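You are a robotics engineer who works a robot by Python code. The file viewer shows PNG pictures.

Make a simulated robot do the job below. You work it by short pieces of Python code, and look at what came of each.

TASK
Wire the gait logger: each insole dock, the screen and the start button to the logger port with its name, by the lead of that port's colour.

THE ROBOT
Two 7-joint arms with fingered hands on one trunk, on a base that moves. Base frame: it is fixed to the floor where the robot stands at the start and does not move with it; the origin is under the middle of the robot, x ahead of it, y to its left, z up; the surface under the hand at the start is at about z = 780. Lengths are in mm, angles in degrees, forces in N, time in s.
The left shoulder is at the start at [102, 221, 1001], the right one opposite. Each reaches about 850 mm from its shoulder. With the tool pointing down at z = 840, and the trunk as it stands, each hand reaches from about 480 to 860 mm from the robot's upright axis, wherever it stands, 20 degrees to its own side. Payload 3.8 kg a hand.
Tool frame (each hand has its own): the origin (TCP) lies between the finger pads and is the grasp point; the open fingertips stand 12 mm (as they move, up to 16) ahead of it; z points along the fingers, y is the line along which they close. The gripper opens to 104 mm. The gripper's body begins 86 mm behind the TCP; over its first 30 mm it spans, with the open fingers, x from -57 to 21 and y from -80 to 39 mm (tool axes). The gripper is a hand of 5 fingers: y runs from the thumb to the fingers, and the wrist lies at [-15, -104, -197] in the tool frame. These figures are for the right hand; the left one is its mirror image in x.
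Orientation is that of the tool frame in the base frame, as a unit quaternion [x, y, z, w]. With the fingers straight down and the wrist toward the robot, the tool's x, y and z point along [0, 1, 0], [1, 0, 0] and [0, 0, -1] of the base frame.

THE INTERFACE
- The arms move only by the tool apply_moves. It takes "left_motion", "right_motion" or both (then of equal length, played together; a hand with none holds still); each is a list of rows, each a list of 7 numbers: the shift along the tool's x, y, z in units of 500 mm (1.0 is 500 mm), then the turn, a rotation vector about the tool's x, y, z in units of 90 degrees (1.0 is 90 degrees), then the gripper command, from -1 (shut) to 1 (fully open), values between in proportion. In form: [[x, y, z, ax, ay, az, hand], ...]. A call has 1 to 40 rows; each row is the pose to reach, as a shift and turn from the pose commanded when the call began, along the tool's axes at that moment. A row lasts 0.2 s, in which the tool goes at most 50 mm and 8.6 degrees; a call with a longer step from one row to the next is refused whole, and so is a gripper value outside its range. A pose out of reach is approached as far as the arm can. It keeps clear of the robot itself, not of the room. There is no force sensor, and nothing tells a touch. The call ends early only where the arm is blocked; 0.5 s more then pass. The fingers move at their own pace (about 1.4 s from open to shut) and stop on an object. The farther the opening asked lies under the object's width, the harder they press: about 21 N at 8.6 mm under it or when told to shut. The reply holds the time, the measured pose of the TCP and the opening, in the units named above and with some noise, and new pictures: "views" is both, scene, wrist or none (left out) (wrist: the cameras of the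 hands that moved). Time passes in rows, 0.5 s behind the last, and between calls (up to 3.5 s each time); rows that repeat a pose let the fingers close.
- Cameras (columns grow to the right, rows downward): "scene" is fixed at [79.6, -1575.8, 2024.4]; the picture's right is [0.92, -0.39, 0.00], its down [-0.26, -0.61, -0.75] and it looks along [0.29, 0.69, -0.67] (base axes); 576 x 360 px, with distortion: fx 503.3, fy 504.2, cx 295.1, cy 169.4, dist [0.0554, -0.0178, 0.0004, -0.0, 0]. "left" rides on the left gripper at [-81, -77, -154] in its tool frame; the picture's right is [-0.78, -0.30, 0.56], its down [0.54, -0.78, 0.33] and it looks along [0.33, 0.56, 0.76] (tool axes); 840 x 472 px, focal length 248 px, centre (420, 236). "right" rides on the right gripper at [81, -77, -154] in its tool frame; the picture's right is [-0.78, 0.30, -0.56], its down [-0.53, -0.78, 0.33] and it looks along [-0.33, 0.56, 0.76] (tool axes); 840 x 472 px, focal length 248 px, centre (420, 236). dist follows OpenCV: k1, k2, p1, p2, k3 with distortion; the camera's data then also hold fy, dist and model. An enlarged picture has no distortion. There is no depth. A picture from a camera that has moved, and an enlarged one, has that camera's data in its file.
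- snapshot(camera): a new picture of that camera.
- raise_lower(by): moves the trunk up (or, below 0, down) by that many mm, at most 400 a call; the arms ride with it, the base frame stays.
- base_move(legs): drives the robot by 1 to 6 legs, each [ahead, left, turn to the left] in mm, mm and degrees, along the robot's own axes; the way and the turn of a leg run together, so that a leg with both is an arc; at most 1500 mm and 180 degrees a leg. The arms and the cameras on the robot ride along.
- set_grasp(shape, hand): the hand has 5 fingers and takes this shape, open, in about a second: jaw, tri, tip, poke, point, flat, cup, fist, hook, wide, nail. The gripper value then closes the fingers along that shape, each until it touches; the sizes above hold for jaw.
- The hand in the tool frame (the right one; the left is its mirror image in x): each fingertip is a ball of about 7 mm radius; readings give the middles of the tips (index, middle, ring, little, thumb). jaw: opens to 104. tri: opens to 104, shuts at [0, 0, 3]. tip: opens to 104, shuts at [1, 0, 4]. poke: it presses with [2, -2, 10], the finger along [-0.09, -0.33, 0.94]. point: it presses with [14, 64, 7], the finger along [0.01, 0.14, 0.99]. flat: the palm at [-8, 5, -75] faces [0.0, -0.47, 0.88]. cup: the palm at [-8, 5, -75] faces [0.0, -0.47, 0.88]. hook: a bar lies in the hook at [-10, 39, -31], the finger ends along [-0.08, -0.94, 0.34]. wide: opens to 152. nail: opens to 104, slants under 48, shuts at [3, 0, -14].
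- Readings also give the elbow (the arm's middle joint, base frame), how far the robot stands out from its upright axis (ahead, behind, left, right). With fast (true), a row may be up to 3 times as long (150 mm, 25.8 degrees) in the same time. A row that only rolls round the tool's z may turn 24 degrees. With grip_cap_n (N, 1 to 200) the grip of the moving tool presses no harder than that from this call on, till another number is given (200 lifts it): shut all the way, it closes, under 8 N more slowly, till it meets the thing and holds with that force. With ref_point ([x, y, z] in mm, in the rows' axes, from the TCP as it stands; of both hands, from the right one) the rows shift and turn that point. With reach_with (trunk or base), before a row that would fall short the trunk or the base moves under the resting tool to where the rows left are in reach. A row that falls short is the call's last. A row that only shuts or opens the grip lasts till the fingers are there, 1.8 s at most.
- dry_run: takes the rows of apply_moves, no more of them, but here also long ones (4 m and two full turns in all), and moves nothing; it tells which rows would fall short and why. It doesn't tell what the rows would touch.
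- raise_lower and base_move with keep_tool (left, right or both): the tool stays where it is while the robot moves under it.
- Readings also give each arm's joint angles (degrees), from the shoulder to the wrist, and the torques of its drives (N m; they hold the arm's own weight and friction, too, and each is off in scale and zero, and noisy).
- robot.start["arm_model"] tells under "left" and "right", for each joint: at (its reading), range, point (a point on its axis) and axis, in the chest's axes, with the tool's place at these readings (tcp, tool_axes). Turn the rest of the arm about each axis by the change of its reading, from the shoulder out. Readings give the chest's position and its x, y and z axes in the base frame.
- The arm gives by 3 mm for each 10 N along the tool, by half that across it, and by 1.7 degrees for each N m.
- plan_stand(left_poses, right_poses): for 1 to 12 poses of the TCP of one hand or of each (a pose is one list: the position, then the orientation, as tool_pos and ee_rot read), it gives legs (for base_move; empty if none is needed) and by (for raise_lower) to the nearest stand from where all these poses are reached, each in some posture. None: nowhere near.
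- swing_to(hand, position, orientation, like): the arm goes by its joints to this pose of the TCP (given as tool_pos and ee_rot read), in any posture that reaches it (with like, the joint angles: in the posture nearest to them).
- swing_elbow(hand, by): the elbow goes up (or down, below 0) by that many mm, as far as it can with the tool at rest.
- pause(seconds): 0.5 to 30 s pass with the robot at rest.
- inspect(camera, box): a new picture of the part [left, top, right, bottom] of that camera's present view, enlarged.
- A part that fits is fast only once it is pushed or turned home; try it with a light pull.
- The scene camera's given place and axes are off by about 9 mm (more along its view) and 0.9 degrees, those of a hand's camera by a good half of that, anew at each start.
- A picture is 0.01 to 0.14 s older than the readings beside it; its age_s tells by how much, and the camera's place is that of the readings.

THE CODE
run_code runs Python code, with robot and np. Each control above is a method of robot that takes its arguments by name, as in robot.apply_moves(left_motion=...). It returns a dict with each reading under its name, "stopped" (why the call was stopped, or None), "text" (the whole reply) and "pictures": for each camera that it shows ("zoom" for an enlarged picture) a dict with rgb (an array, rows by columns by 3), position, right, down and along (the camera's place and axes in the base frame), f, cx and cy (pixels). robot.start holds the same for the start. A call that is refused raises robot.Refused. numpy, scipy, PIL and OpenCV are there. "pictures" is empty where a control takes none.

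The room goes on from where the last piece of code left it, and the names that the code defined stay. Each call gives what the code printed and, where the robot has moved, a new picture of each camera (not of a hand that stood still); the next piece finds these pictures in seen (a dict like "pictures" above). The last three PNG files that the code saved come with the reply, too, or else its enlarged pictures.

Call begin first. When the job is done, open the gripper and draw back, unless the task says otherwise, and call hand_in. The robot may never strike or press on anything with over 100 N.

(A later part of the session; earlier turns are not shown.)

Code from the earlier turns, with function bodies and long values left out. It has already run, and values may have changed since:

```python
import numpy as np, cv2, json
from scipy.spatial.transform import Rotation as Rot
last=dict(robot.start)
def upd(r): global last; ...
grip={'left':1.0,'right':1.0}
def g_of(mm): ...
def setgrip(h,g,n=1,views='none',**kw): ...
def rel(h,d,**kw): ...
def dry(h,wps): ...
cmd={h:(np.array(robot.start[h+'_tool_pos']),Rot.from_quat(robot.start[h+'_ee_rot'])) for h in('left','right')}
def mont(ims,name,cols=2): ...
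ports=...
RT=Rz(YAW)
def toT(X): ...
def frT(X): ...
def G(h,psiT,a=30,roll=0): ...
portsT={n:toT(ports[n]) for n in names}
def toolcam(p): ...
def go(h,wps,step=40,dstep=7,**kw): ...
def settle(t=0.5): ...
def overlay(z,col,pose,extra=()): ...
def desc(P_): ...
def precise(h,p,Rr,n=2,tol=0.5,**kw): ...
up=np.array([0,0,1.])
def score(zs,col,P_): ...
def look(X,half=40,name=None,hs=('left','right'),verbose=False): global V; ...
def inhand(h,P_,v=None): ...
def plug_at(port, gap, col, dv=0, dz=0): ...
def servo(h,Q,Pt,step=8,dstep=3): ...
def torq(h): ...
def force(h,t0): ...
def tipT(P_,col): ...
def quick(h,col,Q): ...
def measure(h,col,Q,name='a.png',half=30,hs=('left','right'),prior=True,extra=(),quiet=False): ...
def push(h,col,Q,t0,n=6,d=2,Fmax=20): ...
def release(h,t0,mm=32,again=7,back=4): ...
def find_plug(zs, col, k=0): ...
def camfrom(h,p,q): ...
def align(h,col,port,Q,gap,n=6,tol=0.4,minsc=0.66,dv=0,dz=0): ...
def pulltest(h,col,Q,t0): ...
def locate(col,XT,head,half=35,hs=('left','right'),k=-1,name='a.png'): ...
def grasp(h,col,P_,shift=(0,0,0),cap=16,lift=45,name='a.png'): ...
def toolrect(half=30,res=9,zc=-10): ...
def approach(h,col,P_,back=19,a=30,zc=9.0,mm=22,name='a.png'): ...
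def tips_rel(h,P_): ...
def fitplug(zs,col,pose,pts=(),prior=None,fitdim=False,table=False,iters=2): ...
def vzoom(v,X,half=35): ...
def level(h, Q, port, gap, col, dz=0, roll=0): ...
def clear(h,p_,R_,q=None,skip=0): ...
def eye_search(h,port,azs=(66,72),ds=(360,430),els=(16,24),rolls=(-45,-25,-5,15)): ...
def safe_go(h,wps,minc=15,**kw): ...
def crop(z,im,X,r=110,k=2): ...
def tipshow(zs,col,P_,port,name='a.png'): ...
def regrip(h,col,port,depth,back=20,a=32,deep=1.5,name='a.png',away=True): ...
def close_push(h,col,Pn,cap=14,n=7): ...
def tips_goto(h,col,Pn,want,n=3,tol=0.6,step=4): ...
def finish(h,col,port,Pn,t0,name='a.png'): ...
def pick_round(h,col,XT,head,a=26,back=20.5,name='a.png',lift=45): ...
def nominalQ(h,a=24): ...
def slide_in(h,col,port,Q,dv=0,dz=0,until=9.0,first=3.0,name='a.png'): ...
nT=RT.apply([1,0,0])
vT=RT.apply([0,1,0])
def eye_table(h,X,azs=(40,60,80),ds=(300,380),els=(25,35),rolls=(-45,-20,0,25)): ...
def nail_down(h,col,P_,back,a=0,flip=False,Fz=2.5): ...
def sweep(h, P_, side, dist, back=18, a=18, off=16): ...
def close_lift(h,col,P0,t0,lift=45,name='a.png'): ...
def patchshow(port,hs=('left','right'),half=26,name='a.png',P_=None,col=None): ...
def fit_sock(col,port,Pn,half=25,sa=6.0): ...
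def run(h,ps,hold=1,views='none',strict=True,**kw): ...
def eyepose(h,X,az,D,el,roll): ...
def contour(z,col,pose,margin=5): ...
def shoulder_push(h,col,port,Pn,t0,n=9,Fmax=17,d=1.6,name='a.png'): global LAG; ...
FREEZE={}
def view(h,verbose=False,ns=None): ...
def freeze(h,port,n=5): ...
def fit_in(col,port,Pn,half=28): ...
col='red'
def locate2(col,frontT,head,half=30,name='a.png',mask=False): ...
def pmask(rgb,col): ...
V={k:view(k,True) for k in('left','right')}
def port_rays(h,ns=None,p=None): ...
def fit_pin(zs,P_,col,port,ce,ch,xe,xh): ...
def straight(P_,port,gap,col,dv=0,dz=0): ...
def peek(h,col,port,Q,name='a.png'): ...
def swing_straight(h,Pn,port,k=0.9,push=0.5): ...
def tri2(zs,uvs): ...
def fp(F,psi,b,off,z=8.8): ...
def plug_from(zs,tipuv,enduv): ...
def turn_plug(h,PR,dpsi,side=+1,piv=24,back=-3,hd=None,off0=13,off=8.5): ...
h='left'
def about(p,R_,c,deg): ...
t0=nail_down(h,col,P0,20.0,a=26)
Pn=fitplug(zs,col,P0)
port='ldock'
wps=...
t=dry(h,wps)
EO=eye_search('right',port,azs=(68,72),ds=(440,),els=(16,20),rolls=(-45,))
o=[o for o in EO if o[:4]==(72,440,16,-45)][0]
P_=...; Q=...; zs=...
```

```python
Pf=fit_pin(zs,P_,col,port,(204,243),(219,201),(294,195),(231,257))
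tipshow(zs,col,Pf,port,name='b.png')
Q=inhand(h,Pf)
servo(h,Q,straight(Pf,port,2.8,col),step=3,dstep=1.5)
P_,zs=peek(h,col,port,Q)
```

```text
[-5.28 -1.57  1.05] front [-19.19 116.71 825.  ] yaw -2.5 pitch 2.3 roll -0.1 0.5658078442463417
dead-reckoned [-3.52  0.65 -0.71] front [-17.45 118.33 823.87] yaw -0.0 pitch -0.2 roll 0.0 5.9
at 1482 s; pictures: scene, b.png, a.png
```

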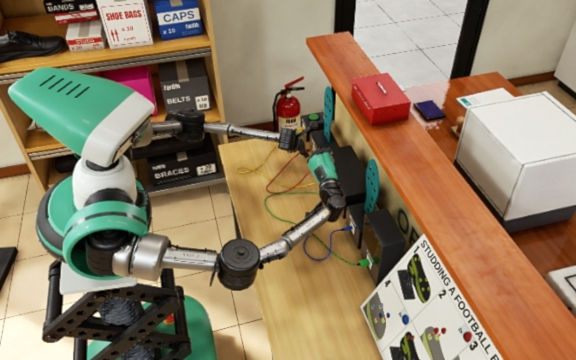

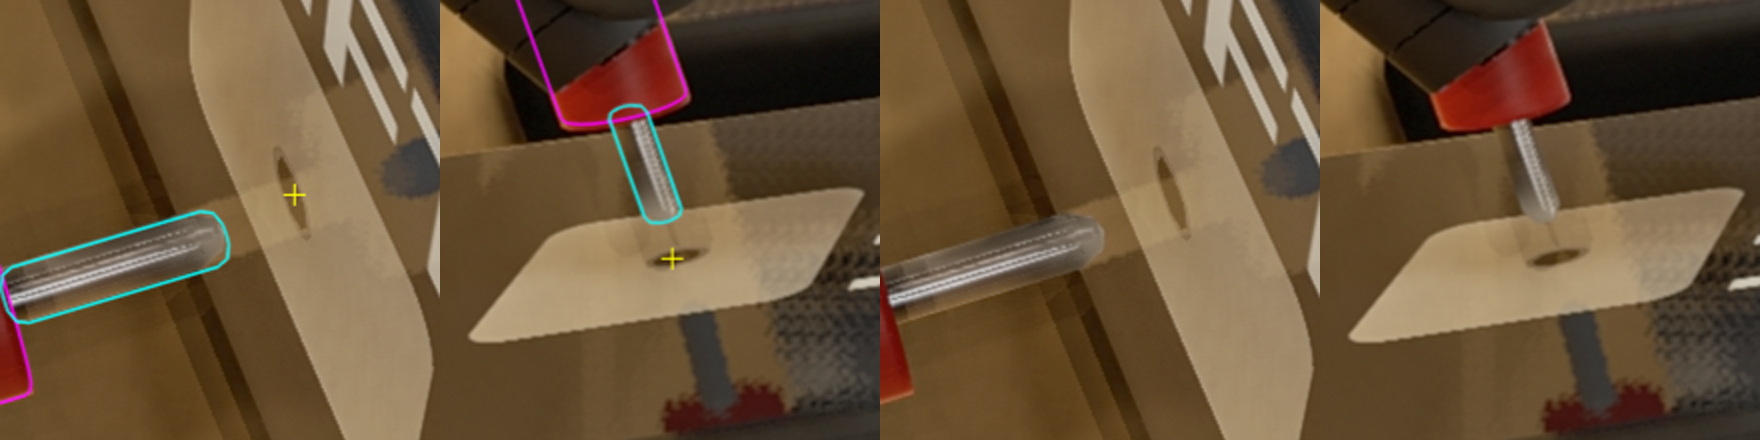

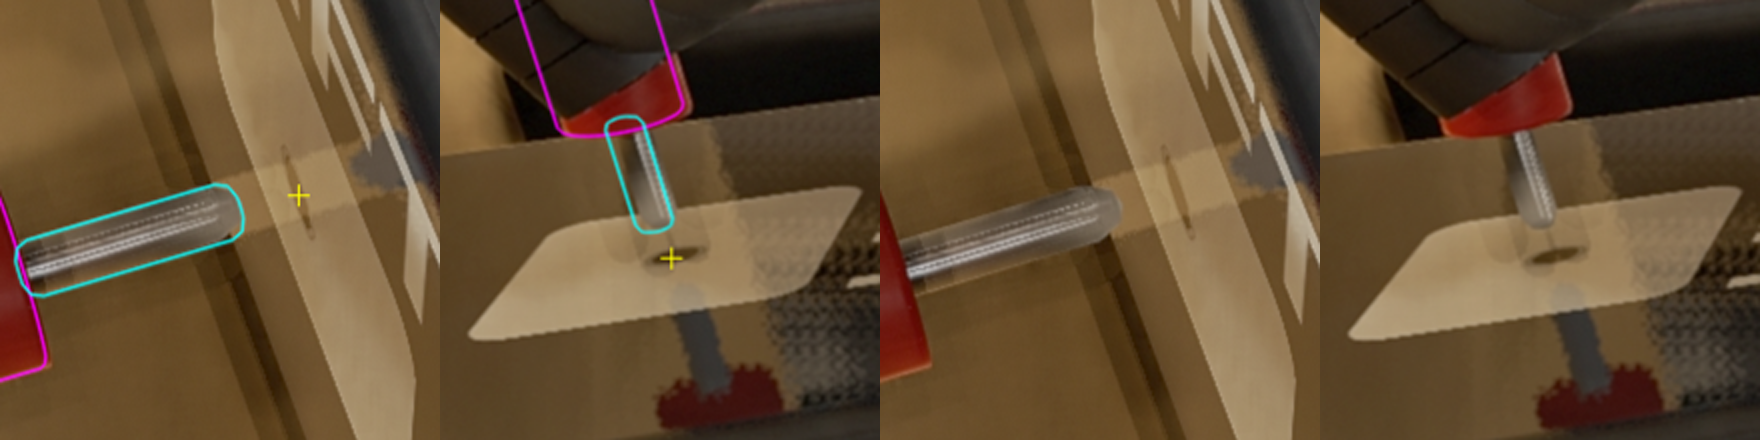

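```python
t0=torq(h); rel(h,RT.apply([1.8,-0.5,0.45]),step=1.5); settle()
P_,zs=peek(h,col,port,Q)
```

```text
dead-reckoned [-1.53  0.26 -0.82] front [-15.47 117.95 823.77] yaw -0.0 pitch -0.3 roll -0.0 5.9
at 1483 s; pictures: scene, a.png
```

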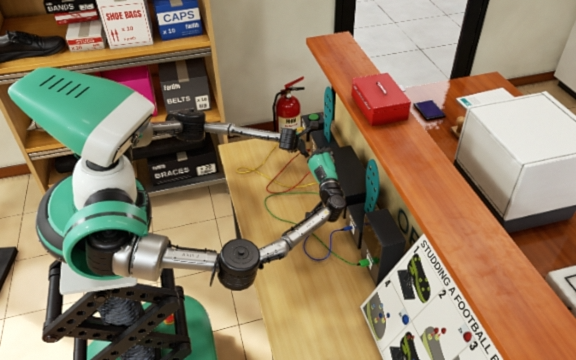

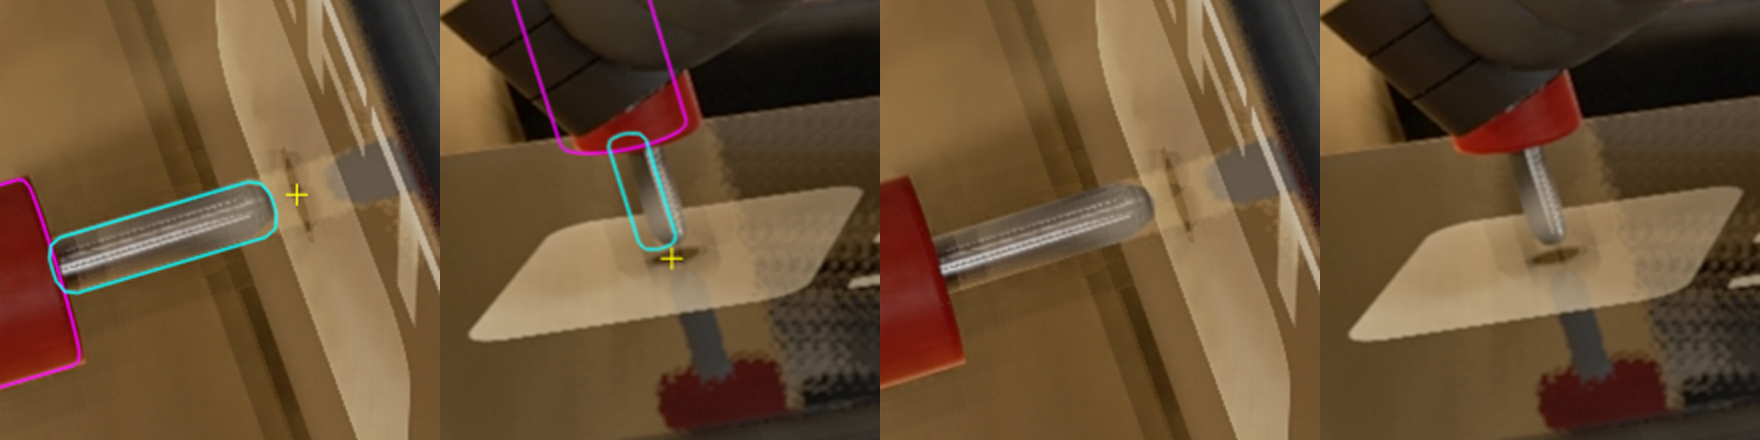

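```python
P_,Q,zs=measure(h,col,Q,name=None,half=25)
rel(h,RT.apply([1.0,0.2,0]),step=1.5); x0=None
for i in range(8):
    rel(h,nT*2,step=1.0); settle()
    P_,Q,zs=measure(h,col,Q,name=None,half=25); F=force(h,t0); dep=tipT(P_,col)[0]-portsT[port][0]; tr=tips_rel(h,P_).mean(0); print('   F',F,'tips',tr)
    x0=tr[0] if x0 is None else x0
    a=RT.inv().apply(P_[1].apply([1,0,0]))
    if dep>8.6 or F[0]>(2.8 if dep<5 else 4.5) or tr[0]-x0>3.5 or np.hypot(a[1],a[2])>0.16 or last[h+'_opening']<3: break
mont([overlay(z,col,P_) for z in zs],'b.png')
```

```text
tip [-1.5   0.79  0.48]  yaw 2.1 pitch -1.1 roll -0.0 sc 0.68 [1, 1] hand [-0.7 -0.  -1.3] 5.9
tip [ 1.53  1.12 -0.36]  yaw 0.9 pitch -1.9 roll 0.0 sc 0.72 [1, 1] hand [ 0.7 -0.2  1.7] 5.8
   F [-0.  -0.1 -0.1] tips [-20.74  -0.9    4.51]
tip [2.46 0.71 0.25]  yaw 0.5 pitch -2.0 roll 0.1 sc 0.74 [1, 1] hand [0.2 0.3 0.2] 5.9
   F [0.1 0.  0.1] tips [-20.64  -1.32   4.74]
tip [3.55 0.88 0.12]  yaw 1.5 pitch -2.5 roll 0.1 sc 0.73 [1, 1] hand [0.6 0.5 0.2] 5.9
   F [ 2.3  0.  -0.2] tips [-20.45  -0.68   5.12]
tip [ 4.41  0.86 -0.1 ]  yaw 1.7 pitch -2.0 roll 0.1 sc 0.71 [1, 1] hand [-0.7 -0.2 -1.2] 5.5
   F [ 3.2 -0.2  0.2] tips [-20.39  -0.46   3.96]
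at 1489 s; pictures: scene, left, b.png
```

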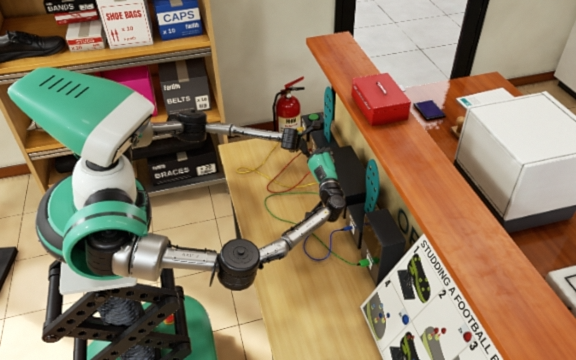

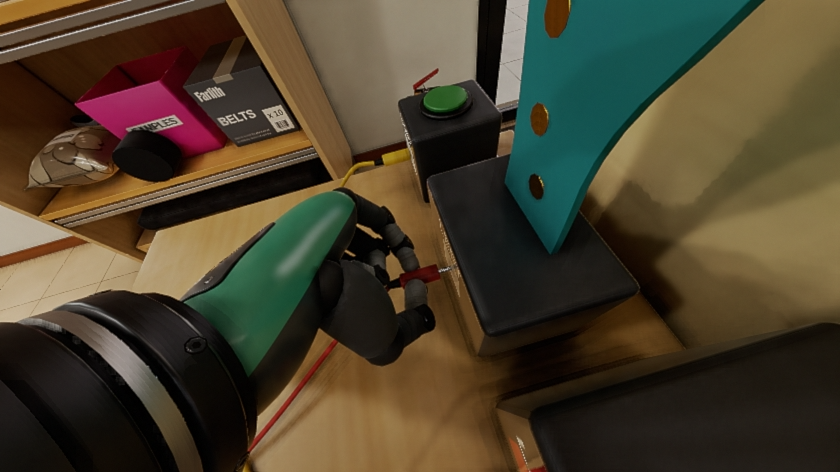

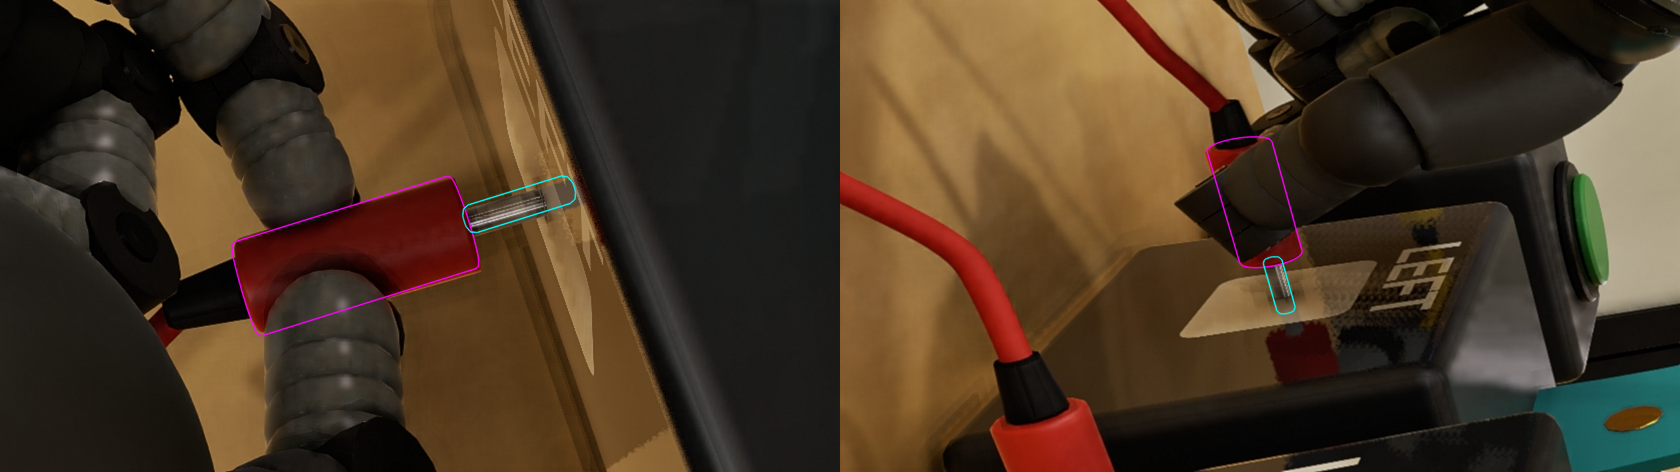

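```python
for i in range(5):
    rel(h,nT*1.8,step=1.0); settle()
    P_,zs,dep=fit_sock(col,port,P_,sa=6); F=force(h,t0); tr=tips_rel(h,P_).mean(0); print('dep %.1f'%dep,desc(P_),F,tr,last[h+'_opening'])
    a=RT.inv().apply(P_[1].apply([1,0,0]))
    if dep>8.8 or F[0]>6.5 or tr[0]>-16 or np.hypot(a[1],a[2])>0.16 or last[h+'_opening']<3: break
mont([overlay(z,col,P_) for z in zs],'b.png')
```

```text
dep 7.3 front [ -6.6  117.83 824.59] yaw -0.5 pitch 0.2 roll 0.0 [ 2.7 -0.2 -0. ] [-20.3   -0.66   3.12] 5.5
dep 7.8 front [ -6.1  117.92 824.68] yaw -0.3 pitch -0.2 roll 0.0 [ 3.8 -0.1 -0.5] [-20.24  -1.16   4.84] 5.5
dep 8.7 front [ -5.2  118.17 824.81] yaw -2.4 pitch -1.7 roll 0.0 [ 6.   1.  -0.7] [-19.72  -0.99   4.42] 5.5
dep 9.0 front [ -4.9  117.83 824.94] yaw 0.2 pitch -3.0 roll 0.1 [6.1 0.3 0.4] [-18.71  -0.03   4.01] 5.4
at 1494 s; pictures: scene, left, b.png
```

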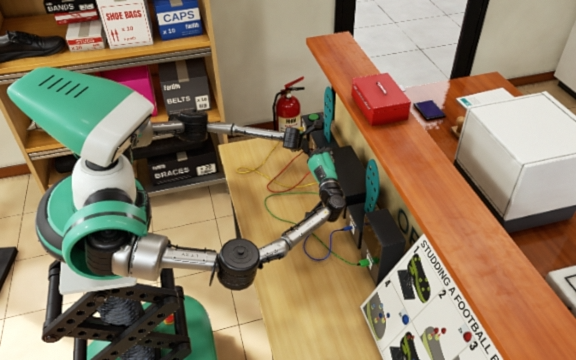

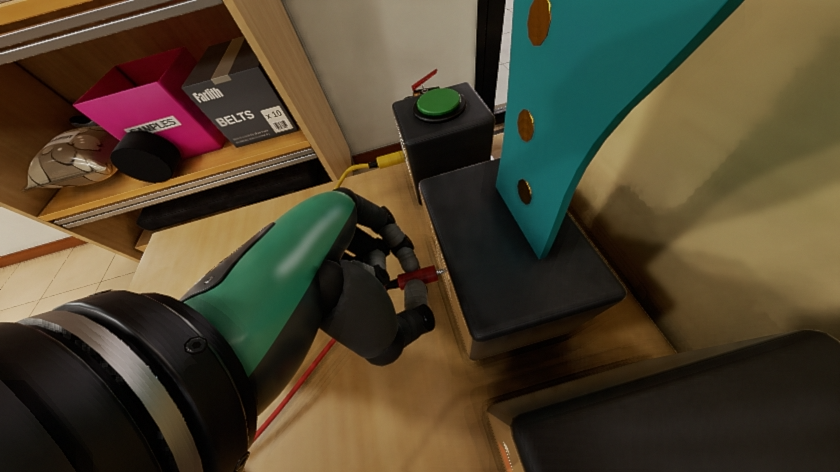

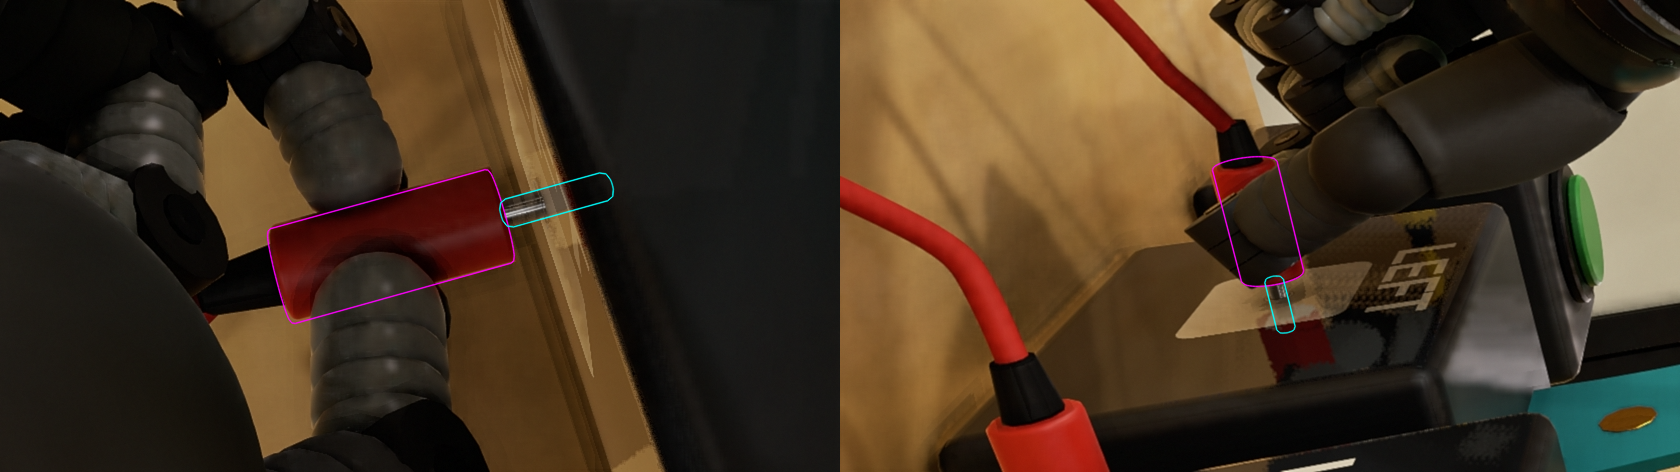

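```python
rel(h,-nT*2.5,step=1.2); setgrip(h,g_of(9),n=2); rel(h,-vT*1.5,step=1.5); setgrip(h,g_of(19),n=2); settle()
P_,zs,d_=fit_sock(col,port,P_); print('dep %.1f'%d_,desc(P_),force(h,t0),tips_rel(h,P_).ravel())
go(h,[(cmd[h][0]+up*20-nT*6,None),(cmd[h][0]+up*50-nT*35,None)],step=10)
upd(robot.set_grasp(shape='tip',hand=h)); setgrip(h,g_of(22),n=2)
Rg=G(h,0,32); c=ports[port]+nT*(9-14-35)-up*0.5; tgt=c-Rg.apply([0,-0.7,4.3])
precise(h,tgt+up*25-nT*3,Rg,n=1,step=15,dstep=4)
freeze('right',port,n=3)
Pn=P_
for i in range(2): Pn,zs,d_=fit_sock(col,port,Pn); print('dep %.1f'%d_,desc(Pn),score(zs,col,Pn),tips_rel(h,Pn).ravel())
ims=[overlay(z,col,Pn) for z in zs]
tips_goto(h,col,Pn,[-35,0.0,12],tol=1.0,n=1,step=6)
tips_goto(h,col,Pn,[-35,-0.3,0.3],tol=0.7,n=2,step=4)
setgrip(h,g_of(13),n=2); settle()
for i in range(2): Pn,zs,d_=fit_sock(col,port,Pn); print('dep %.1f'%d_,desc(Pn),score(zs,col,Pn),tips_rel(h,Pn).ravel())
tips_goto(h,col,Pn,[-34.5,-0.3,0.1],tol=0.45,n=3)
zs=look(Pn[0]-nT*22,26)
mont(ims+[overlay(z,col,Pn) for z in zs],'b.png')
```

```text
dep 9.0 front [ -4.91 117.51 824.34] yaw 0.9 pitch 0.6 roll 0.1 [-0.1  0.1 -0.1] [-18.97  17.81   5.62 -18.76 -15.91   6.51]
precise left 1 [1.11 0.23 0.93] [ 0.1  -0.27  0.13]
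[[-342.34, 25.27], [-342.09, 24.9], [-342.39, 25.43]] [1, 1, 1]
dep 9.3 front [ -4.65 117.56 824.52] yaw 0.2 pitch 0.8 roll 0.1 0.7414957081329809 [-38.43  18.68  26.13 -38.48 -16.22  27.84]
dep 9.3 front [ -4.67 117.56 824.51] yaw 0.3 pitch 0.6 roll 0.1 0.7422620385898759 [-38.46  18.79  25.98 -38.61 -16.12  27.69]
tips [-33.78  16.44   9.35 -33.95 -18.46  10.95]
tips [-33.97  18.24   0.06 -34.12 -16.67   1.69]
dep 9.9 front [ -4.   118.7  824.76] yaw -3.1 pitch 1.1 roll 0.2 0.7499395992939517 [-34.47  12.65   0.39 -33.98 -15.27   0.88]
dep 9.9 front [ -3.98 118.74 824.74] yaw -3.2 pitch 1.2 roll 0.2 0.7760744117298336 [-34.5   12.57   0.52 -33.95 -15.35   1.  ]
tips [-35.4   13.11   0.32 -34.87 -14.81   0.83]
at 1515 s; pictures: scene, left, b.png
```

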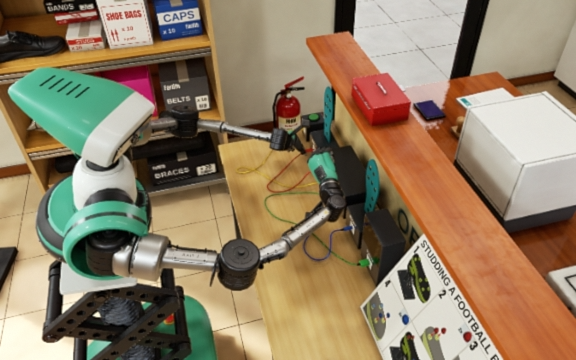

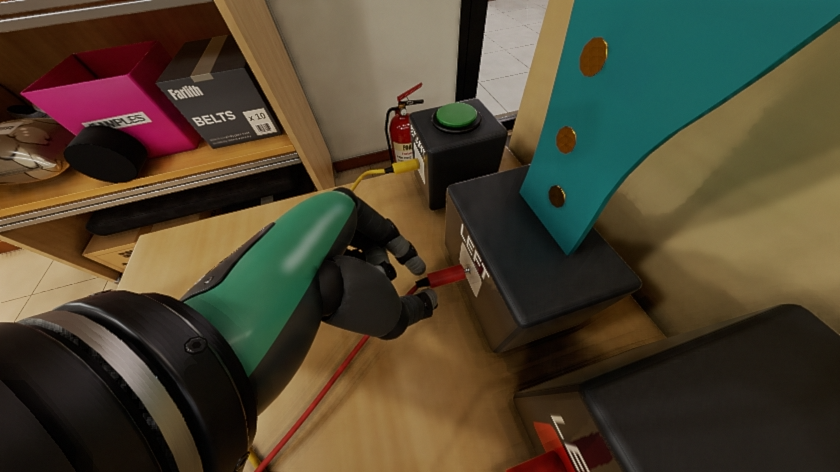

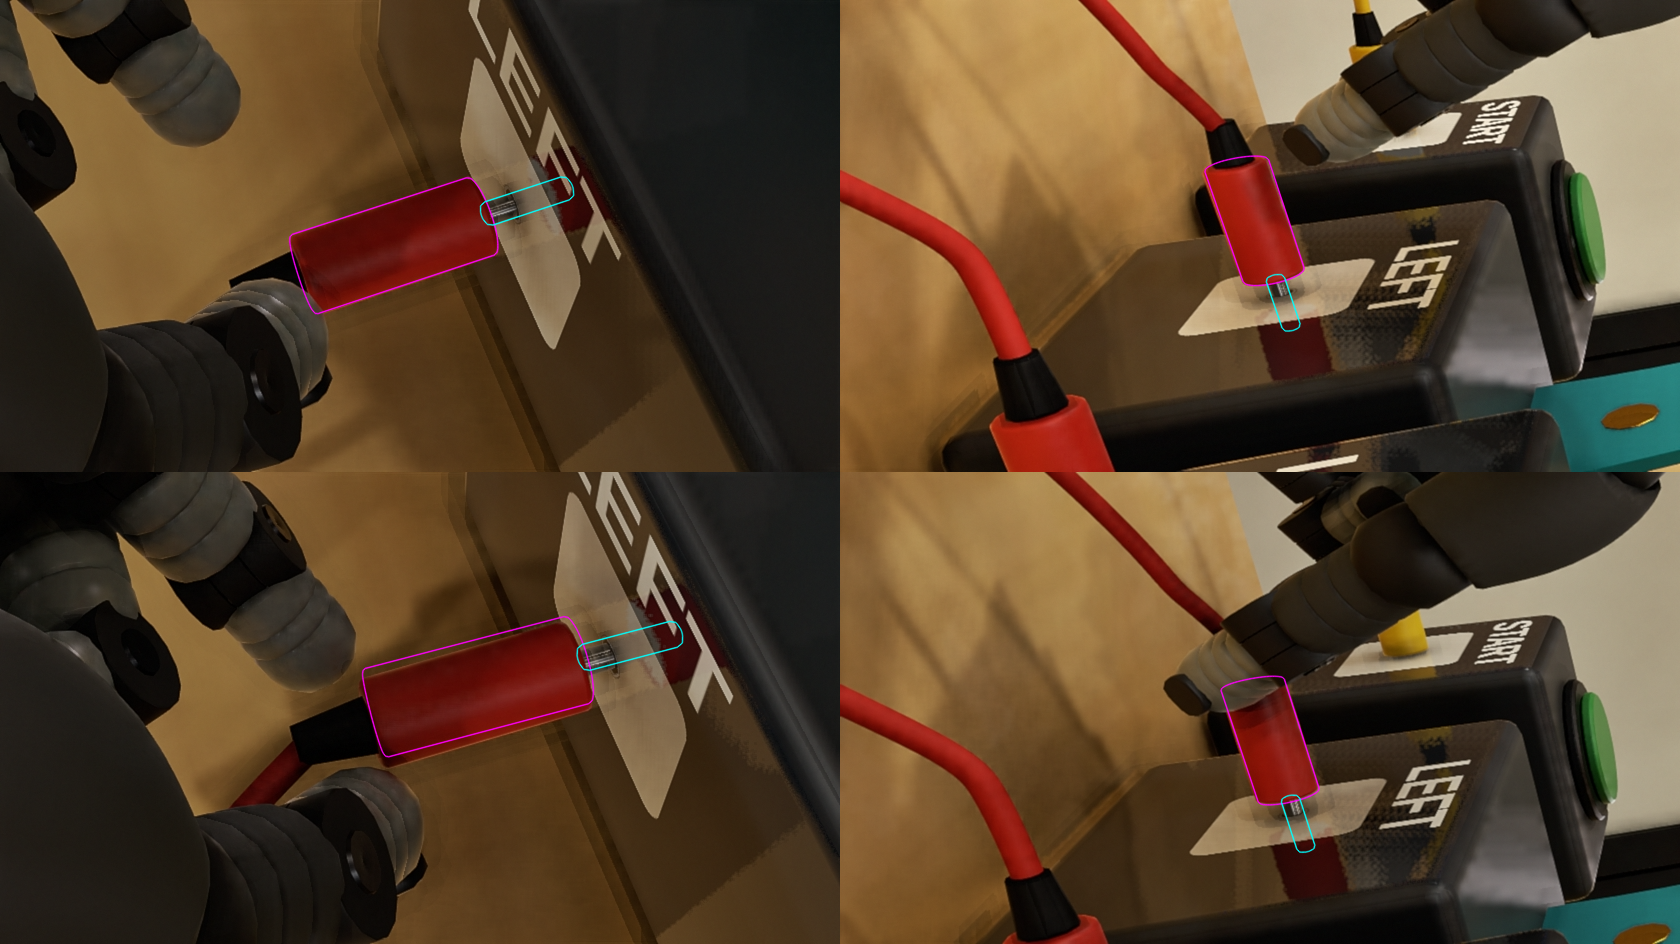

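```python
t0=torq(h); setgrip(h,g_of(7),n=2,grip_cap_n=8); setgrip(h,-1,n=3); settle()
for i in range(2): Pn,zs,d_=fit_sock(col,port,Pn); tr=tips_rel(h,Pn); print('dep %.1f'%d_,desc(Pn),tr.ravel(),last[h+'_opening'],force(h,t0))
mont([overlay(z,col,Pn) for z in zs],'b.png')
if -1<tr[:,2].mean()<3:
    setgrip(h,-1,n=1,grip_cap_n=10)
    Pn=shoulder_push(h,col,port,Pn,t0,n=10,d=1.5)
```

```text
dep 9.2 front [ -4.72 118.13 824.8 ] yaw -3.2 pitch -0.3 roll 0.2 [-33.44   7.13   1.27 -35.36 -10.91   0.65] 8.6 [1.1 0.6 0.2]
dep 9.2 front [ -4.72 118.15 824.82] yaw -3.1 pitch 0.2 roll 0.2 [-33.42   7.19   1.58 -35.39 -10.85   0.97] 8.6 [1.1 0.6 0.2]
depth 9.3 ang [-3.4  0.4] tips [-34.83  -1.71   1.47] F [ 2.2 -0.2  0.8] 6.8 0.78
depth 9.7 ang [-3.8  0.1] tips [-34.56  -1.94   0.81] F [ 6.1 -0.4  0.4] 7.1 0.74
depth 10.0 ang [-3.2  0.1] tips [-34.48  -1.77   1.13] F [ 7.7 -1.4  0.6] 7.2 0.73
depth 10.5 ang [-2.9  0.1] tips [-34.36  -1.68   0.43] F [ 9.7 -1.5  0.6] 7.3 0.69
depth 10.5 ang [-3.2 -0.5] tips [-34.59  -2.63   2.7 ] F [10.5 -1.4  0.7] 7.3 0.76
depth 13.8 ang [-1.9  0.6] tips [-34.43  -1.6    0.8 ] F [ 9.1 -1.6  0.2] 7.4 0.71
depth 15.2 ang [-1.7 -0. ] tips [-34.82  -0.89   0.45] F [ 9.9 -2.   1. ] 7.4 0.71
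depth 15.3 ang [-1.6 -0.6] tips [-34.86  -1.41   1.13] F [12.8 -1.8  1.2] 7.5 0.75
at 1529 s; pictures: scene, left, b.png, a.png
```

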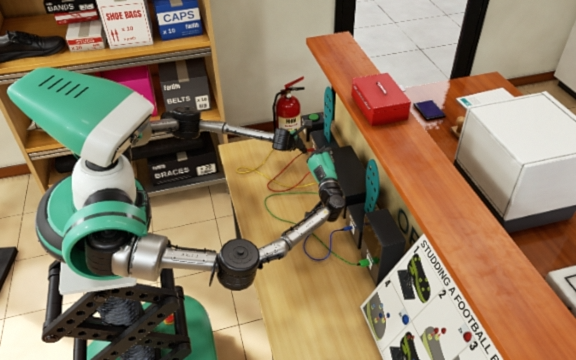

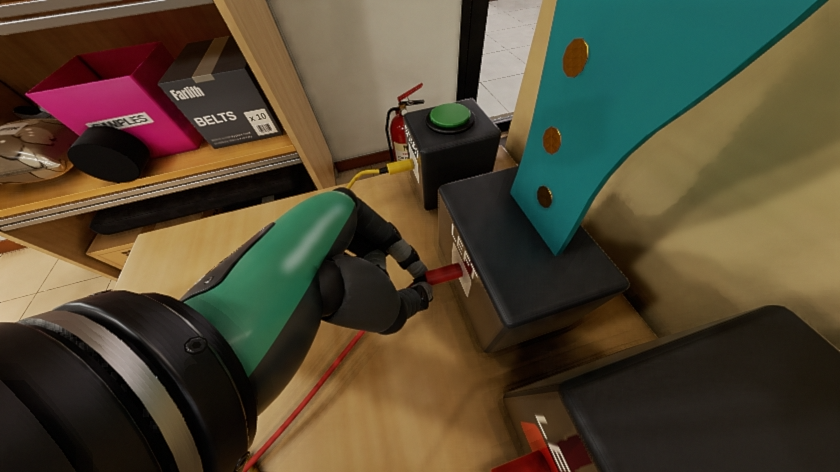

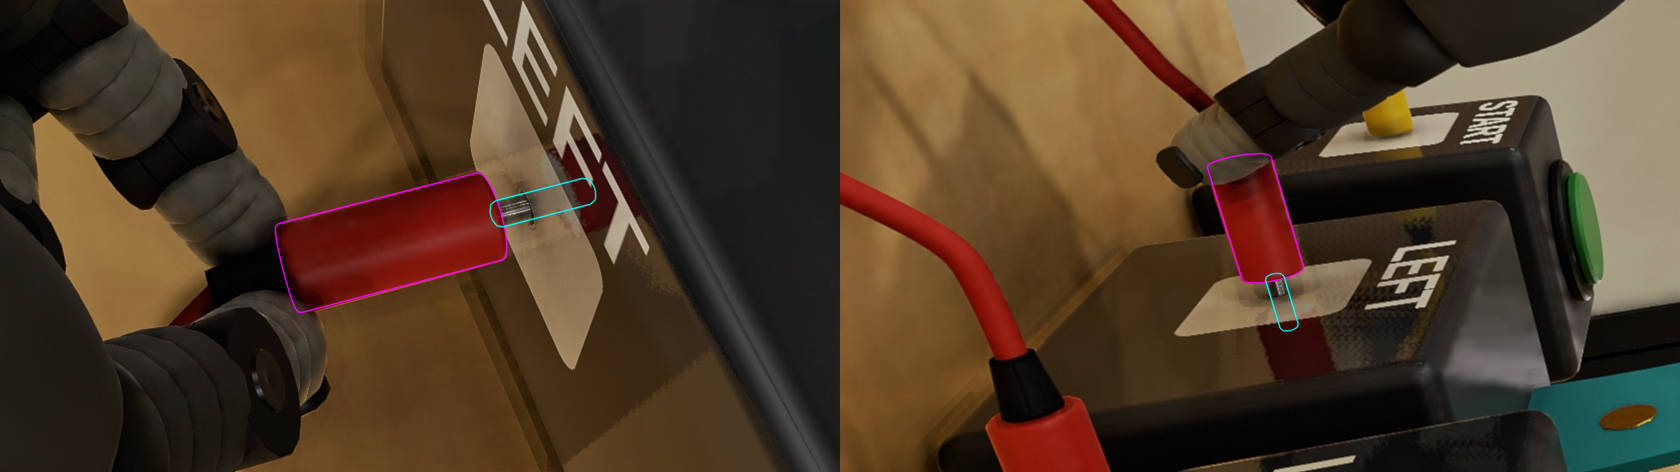

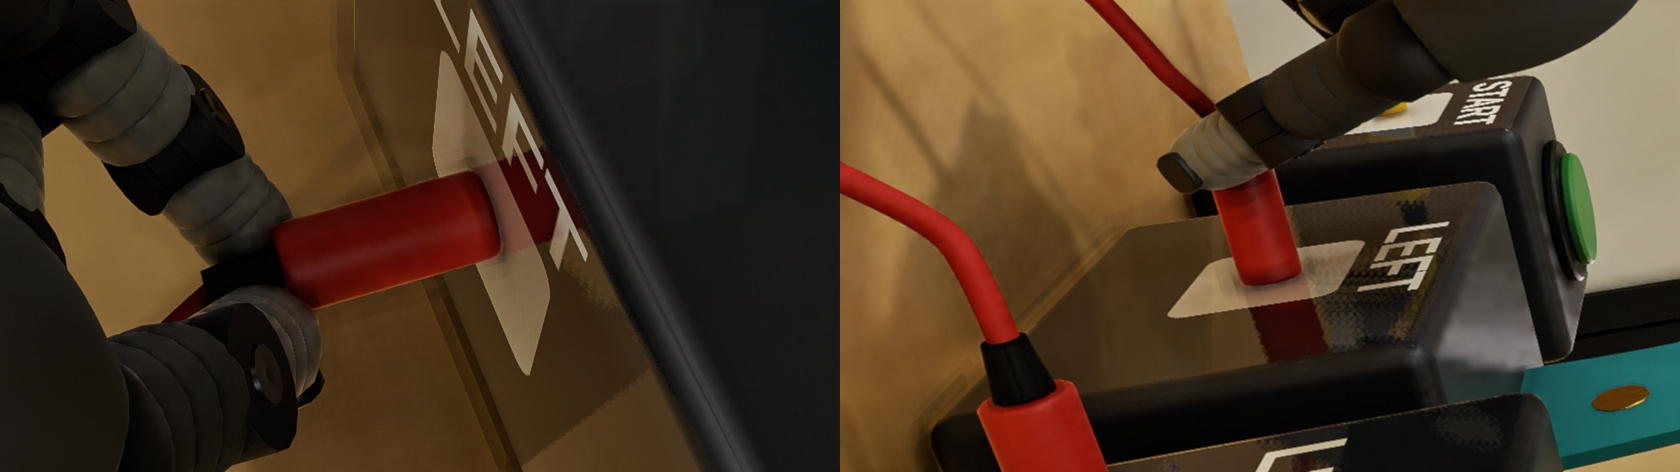

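```python
LAG=14; rel(h,-nT*1.5,step=1.5); print(finish(h,col,port,plug_at(port,-14.1,col),t0)); LAG=8
```

```text
tips [-18.28  17.87   1.77 -20.46 -17.93   2.28]
pull [-2.8  0.   0.2]
depth under pull 14.4
depth at rest 14.2
14.213972343348978
at 1544 s; pictures: scene, left, a.png
```

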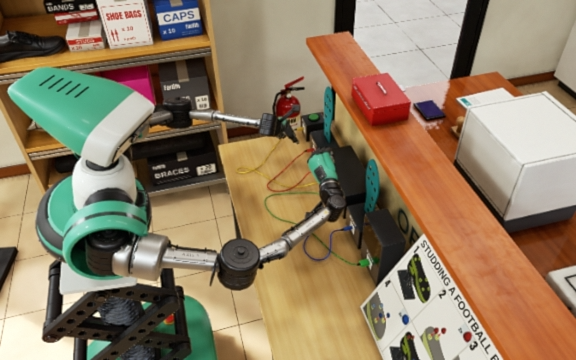

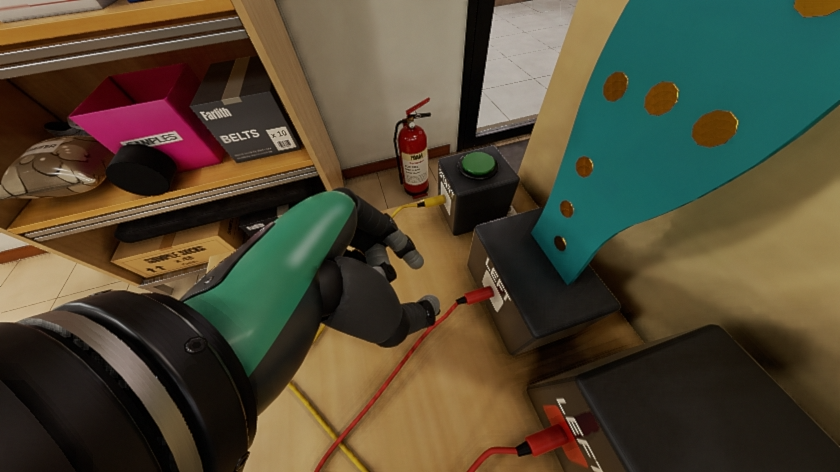

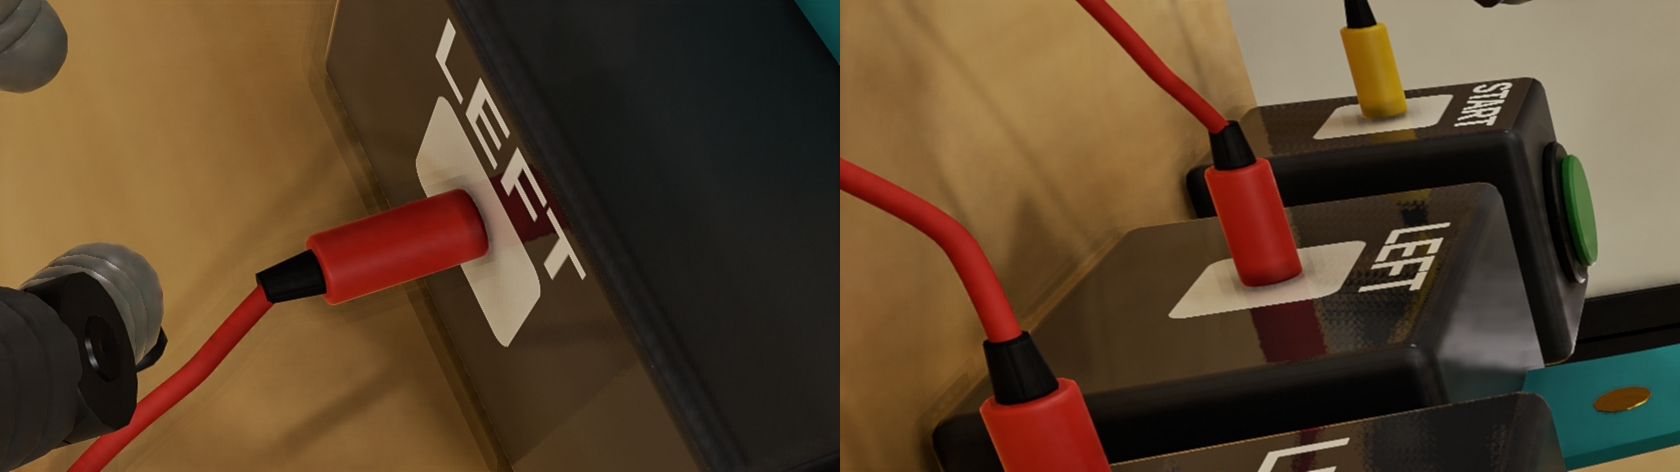

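```python
FREEZE.clear(); FOCUS=[]; FREE=[]
for hh in ('left','right'):
    print(hh, toT(cmd[hh][0]).round(), (RT.inv()*cmd[hh][1]).as_matrix().round(2), grip[hh])
print({k:v for k,v in last.items() if k not in ('pictures','text')})
```

```text
left [-71. 120. 893.] [[-0.85  0.    0.53]
 [ 0.    1.    0.  ]
 [-0.53  0.   -0.85]] -0.5384615384615384
right [ -40. -142. 1009.] [[-0.61 -0.52  0.6 ]
 [ 0.21  0.62  0.76]
 [-0.76  0.59 -0.27]] -0.5192307692307692
{'stopped': None, 'clock': 1544.5, 'left_tool_pos': [640.9, -243.1, 892.1], 'left_ee_rot': [0.062, 0.958, -0.016, 0.278], 'left_opening': 27.5, 'left_shape': 'tip', 'left_fingertips': [[-0.9, 18.9, 3.9], [9.2, -3.3, -46.9], [25.2, -6.5, -55.9], [37.4, -8.8, -62.1], [-0.1, -19.7, 2.3]], 'left_joint angles': [71.6, 44.5, -62.6, 90.7, 22.1, -98.0, 134.7], 'left_joint torques': [14.88, 1.06, 9.66, 2.36, -0.76, 0.09, -0.22], 'left_elbow': [268.6, -110.6, 1021.6], 'right_tool_pos': [635.7, -505.6, 1008.4], 'right_ee_rot': [-0.047, 0.796, 0.398, 0.454], 'right_opening': 24.6, 'right_shape': 'tip', 'right_fingertips': [[0.1, 20.6, 4.5], [-9.5, -4.2, -47.4], [-25.2, -8.3, -55.5], [-37.5, -8.5, -62.5], [0.1, -20.7, 3.3]], 'right_joint angles': [86.7, 22.0, -84.6, 53.7, 6.0, 50.8, 24.3], 'right_joint torques': [15.89, 0.84, 9.02, 1.71, 0.62, 0.18, 0.04], 'right_elbow': [247.3, -823.6, 1058.9], 'trunk travel left (down, up)': [-199.0, 257.0], 'robot x, y, heading': [-43.2, -481.1, -7.3], 'stands out': [706.0, 388.0, 485.0, 372.0], 'chest position': [-25.8, -482.0, 1126.0], 'chest axes': [[0.9772, -0.1235, -0.1727], [0.1253, 0.9921, -0.0001], [0.1714, -0.0216, 0.985]], 'arm_model': {'left': {'at': [129.82, 13.15, -58.15, 84.32, 69.73, -115.17, 62.17], 'range': [[-66.0, 170.0], [-23.0, 147.0], [-147.0, 147.0], [2.0, 144.0], [-164.0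, 164.0], [-115.0, 115.0], [-172.0, 172.0]], 'point': [[39.6, 152.2, 0.2], [39.6, 221.2, 0.1], [105.1, 241.1, 54.8], [252.4, 263.2, 198.0], [262.9, 188.3, 276.5], [237.3, 9.7, 407.7], [282.9, 9.8, 376.9]], 'axis': [[0.0, -1.0, 0.0001], [-0.6406, 0.0001, 0.7679], [-0.7478, -0.2275, -0.6238], [0.6363, -0.514, -0.5753], [0.1148, 0.8005, -0.5882], [-0.4951, -0.4673, -0.7325], [-0.8283, -0.0008, 0.5603]], 'slides': [False, False, False, False, False, False, False], 'tcp': [400.1, -5.1, 255.0], 'tool_axes': [[-0.0009, 1.0, 0.0], [0.946, 0.0009, 0.3243], [0.3243, 0.0003, -0.946]]}, 'right': {'at': [42.51, 89.65, 35.95, 103.2, 95.05, -112.0, 14.03], 'range': [[-66.0, 170.0], [-23.0, 147.0], [-147.0, 147.0], [2.0, 144.0], [-164.0, 164.0], [-115.0, 115.0], [-172.0, 172.0]], 'point': [[39.6, -152.0, 0.2], [39.6, -221.0, 0.2], [40.0, -308.6, -0.2], [46.7, -513.1, 27.9], [68.5, -518.3, 134.6], [111.6, -468.2, 347.6], [157.2, -468.2, 316.8]], 'axis': [[0.0, -1.0, 0.0001], [-0.7369, 0.0, -0.676], [0.0041, -1.0, -0.0044], [-0.9799, -0.0049, 0.1997], [0.1935, 0.2249, 0.955], [0.1357, -0.9701, 0.201], [0.8284, -0.0001, -0.5601]], 'slides': [False, False, False, False, False, False, False], 'tcp': [274.4, -453.2, 194.9], 'tool_axes': [[0.0001, 1.0, -0.0001], [0.9459, 0.0, 0.3246], [0.3246, -0.0002, -0.9459]]}}, "right joints allow a turn about the tool's z of": [100.0, -210.0], "left joints allow a turn about the tool's z of": [110.0, -70.0], 'right hand out of reach, approached as far as the arm can': 'row 9 (row 9: joint 4 at its end (1 is at the shoulder); short by 32.0 mm and 7.0 degrees)', 'cut short': 'leg 1', 'stopped in leg 1': "the robot was blocked (the scanner: something stands in an arm's way); the commanded pose is now the measured one"}
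at 1544 s; pictures: none, as the robot has not moved
```

```python
safe_go('left',[(frT([-110,120,960]),None)],step=20)
settle()
ims=[]
for k in ['start','ldock','red','yellow']:
    zs=look(ports[k]-nT*12,35); print(k,len(zs)); ims+= [z['rgb'][::1,::1] for z in zs]
mont(ims,'a.png')
ims=[]
for k in ['green','blue','rdock','screen']:
    zs=look(ports[k]-nT*12,35); print(k,len(zs)); ims+= [z['rgb'] for z in zs]
if ims: mont(ims,'b.png')
```

```text
path clearance 83
start 2
ldock 2
red 2
yellow 1
green 1
blue 0
rdock 0
screen 0
at 1546 s; pictures: scene, left, a.png, b.png
```

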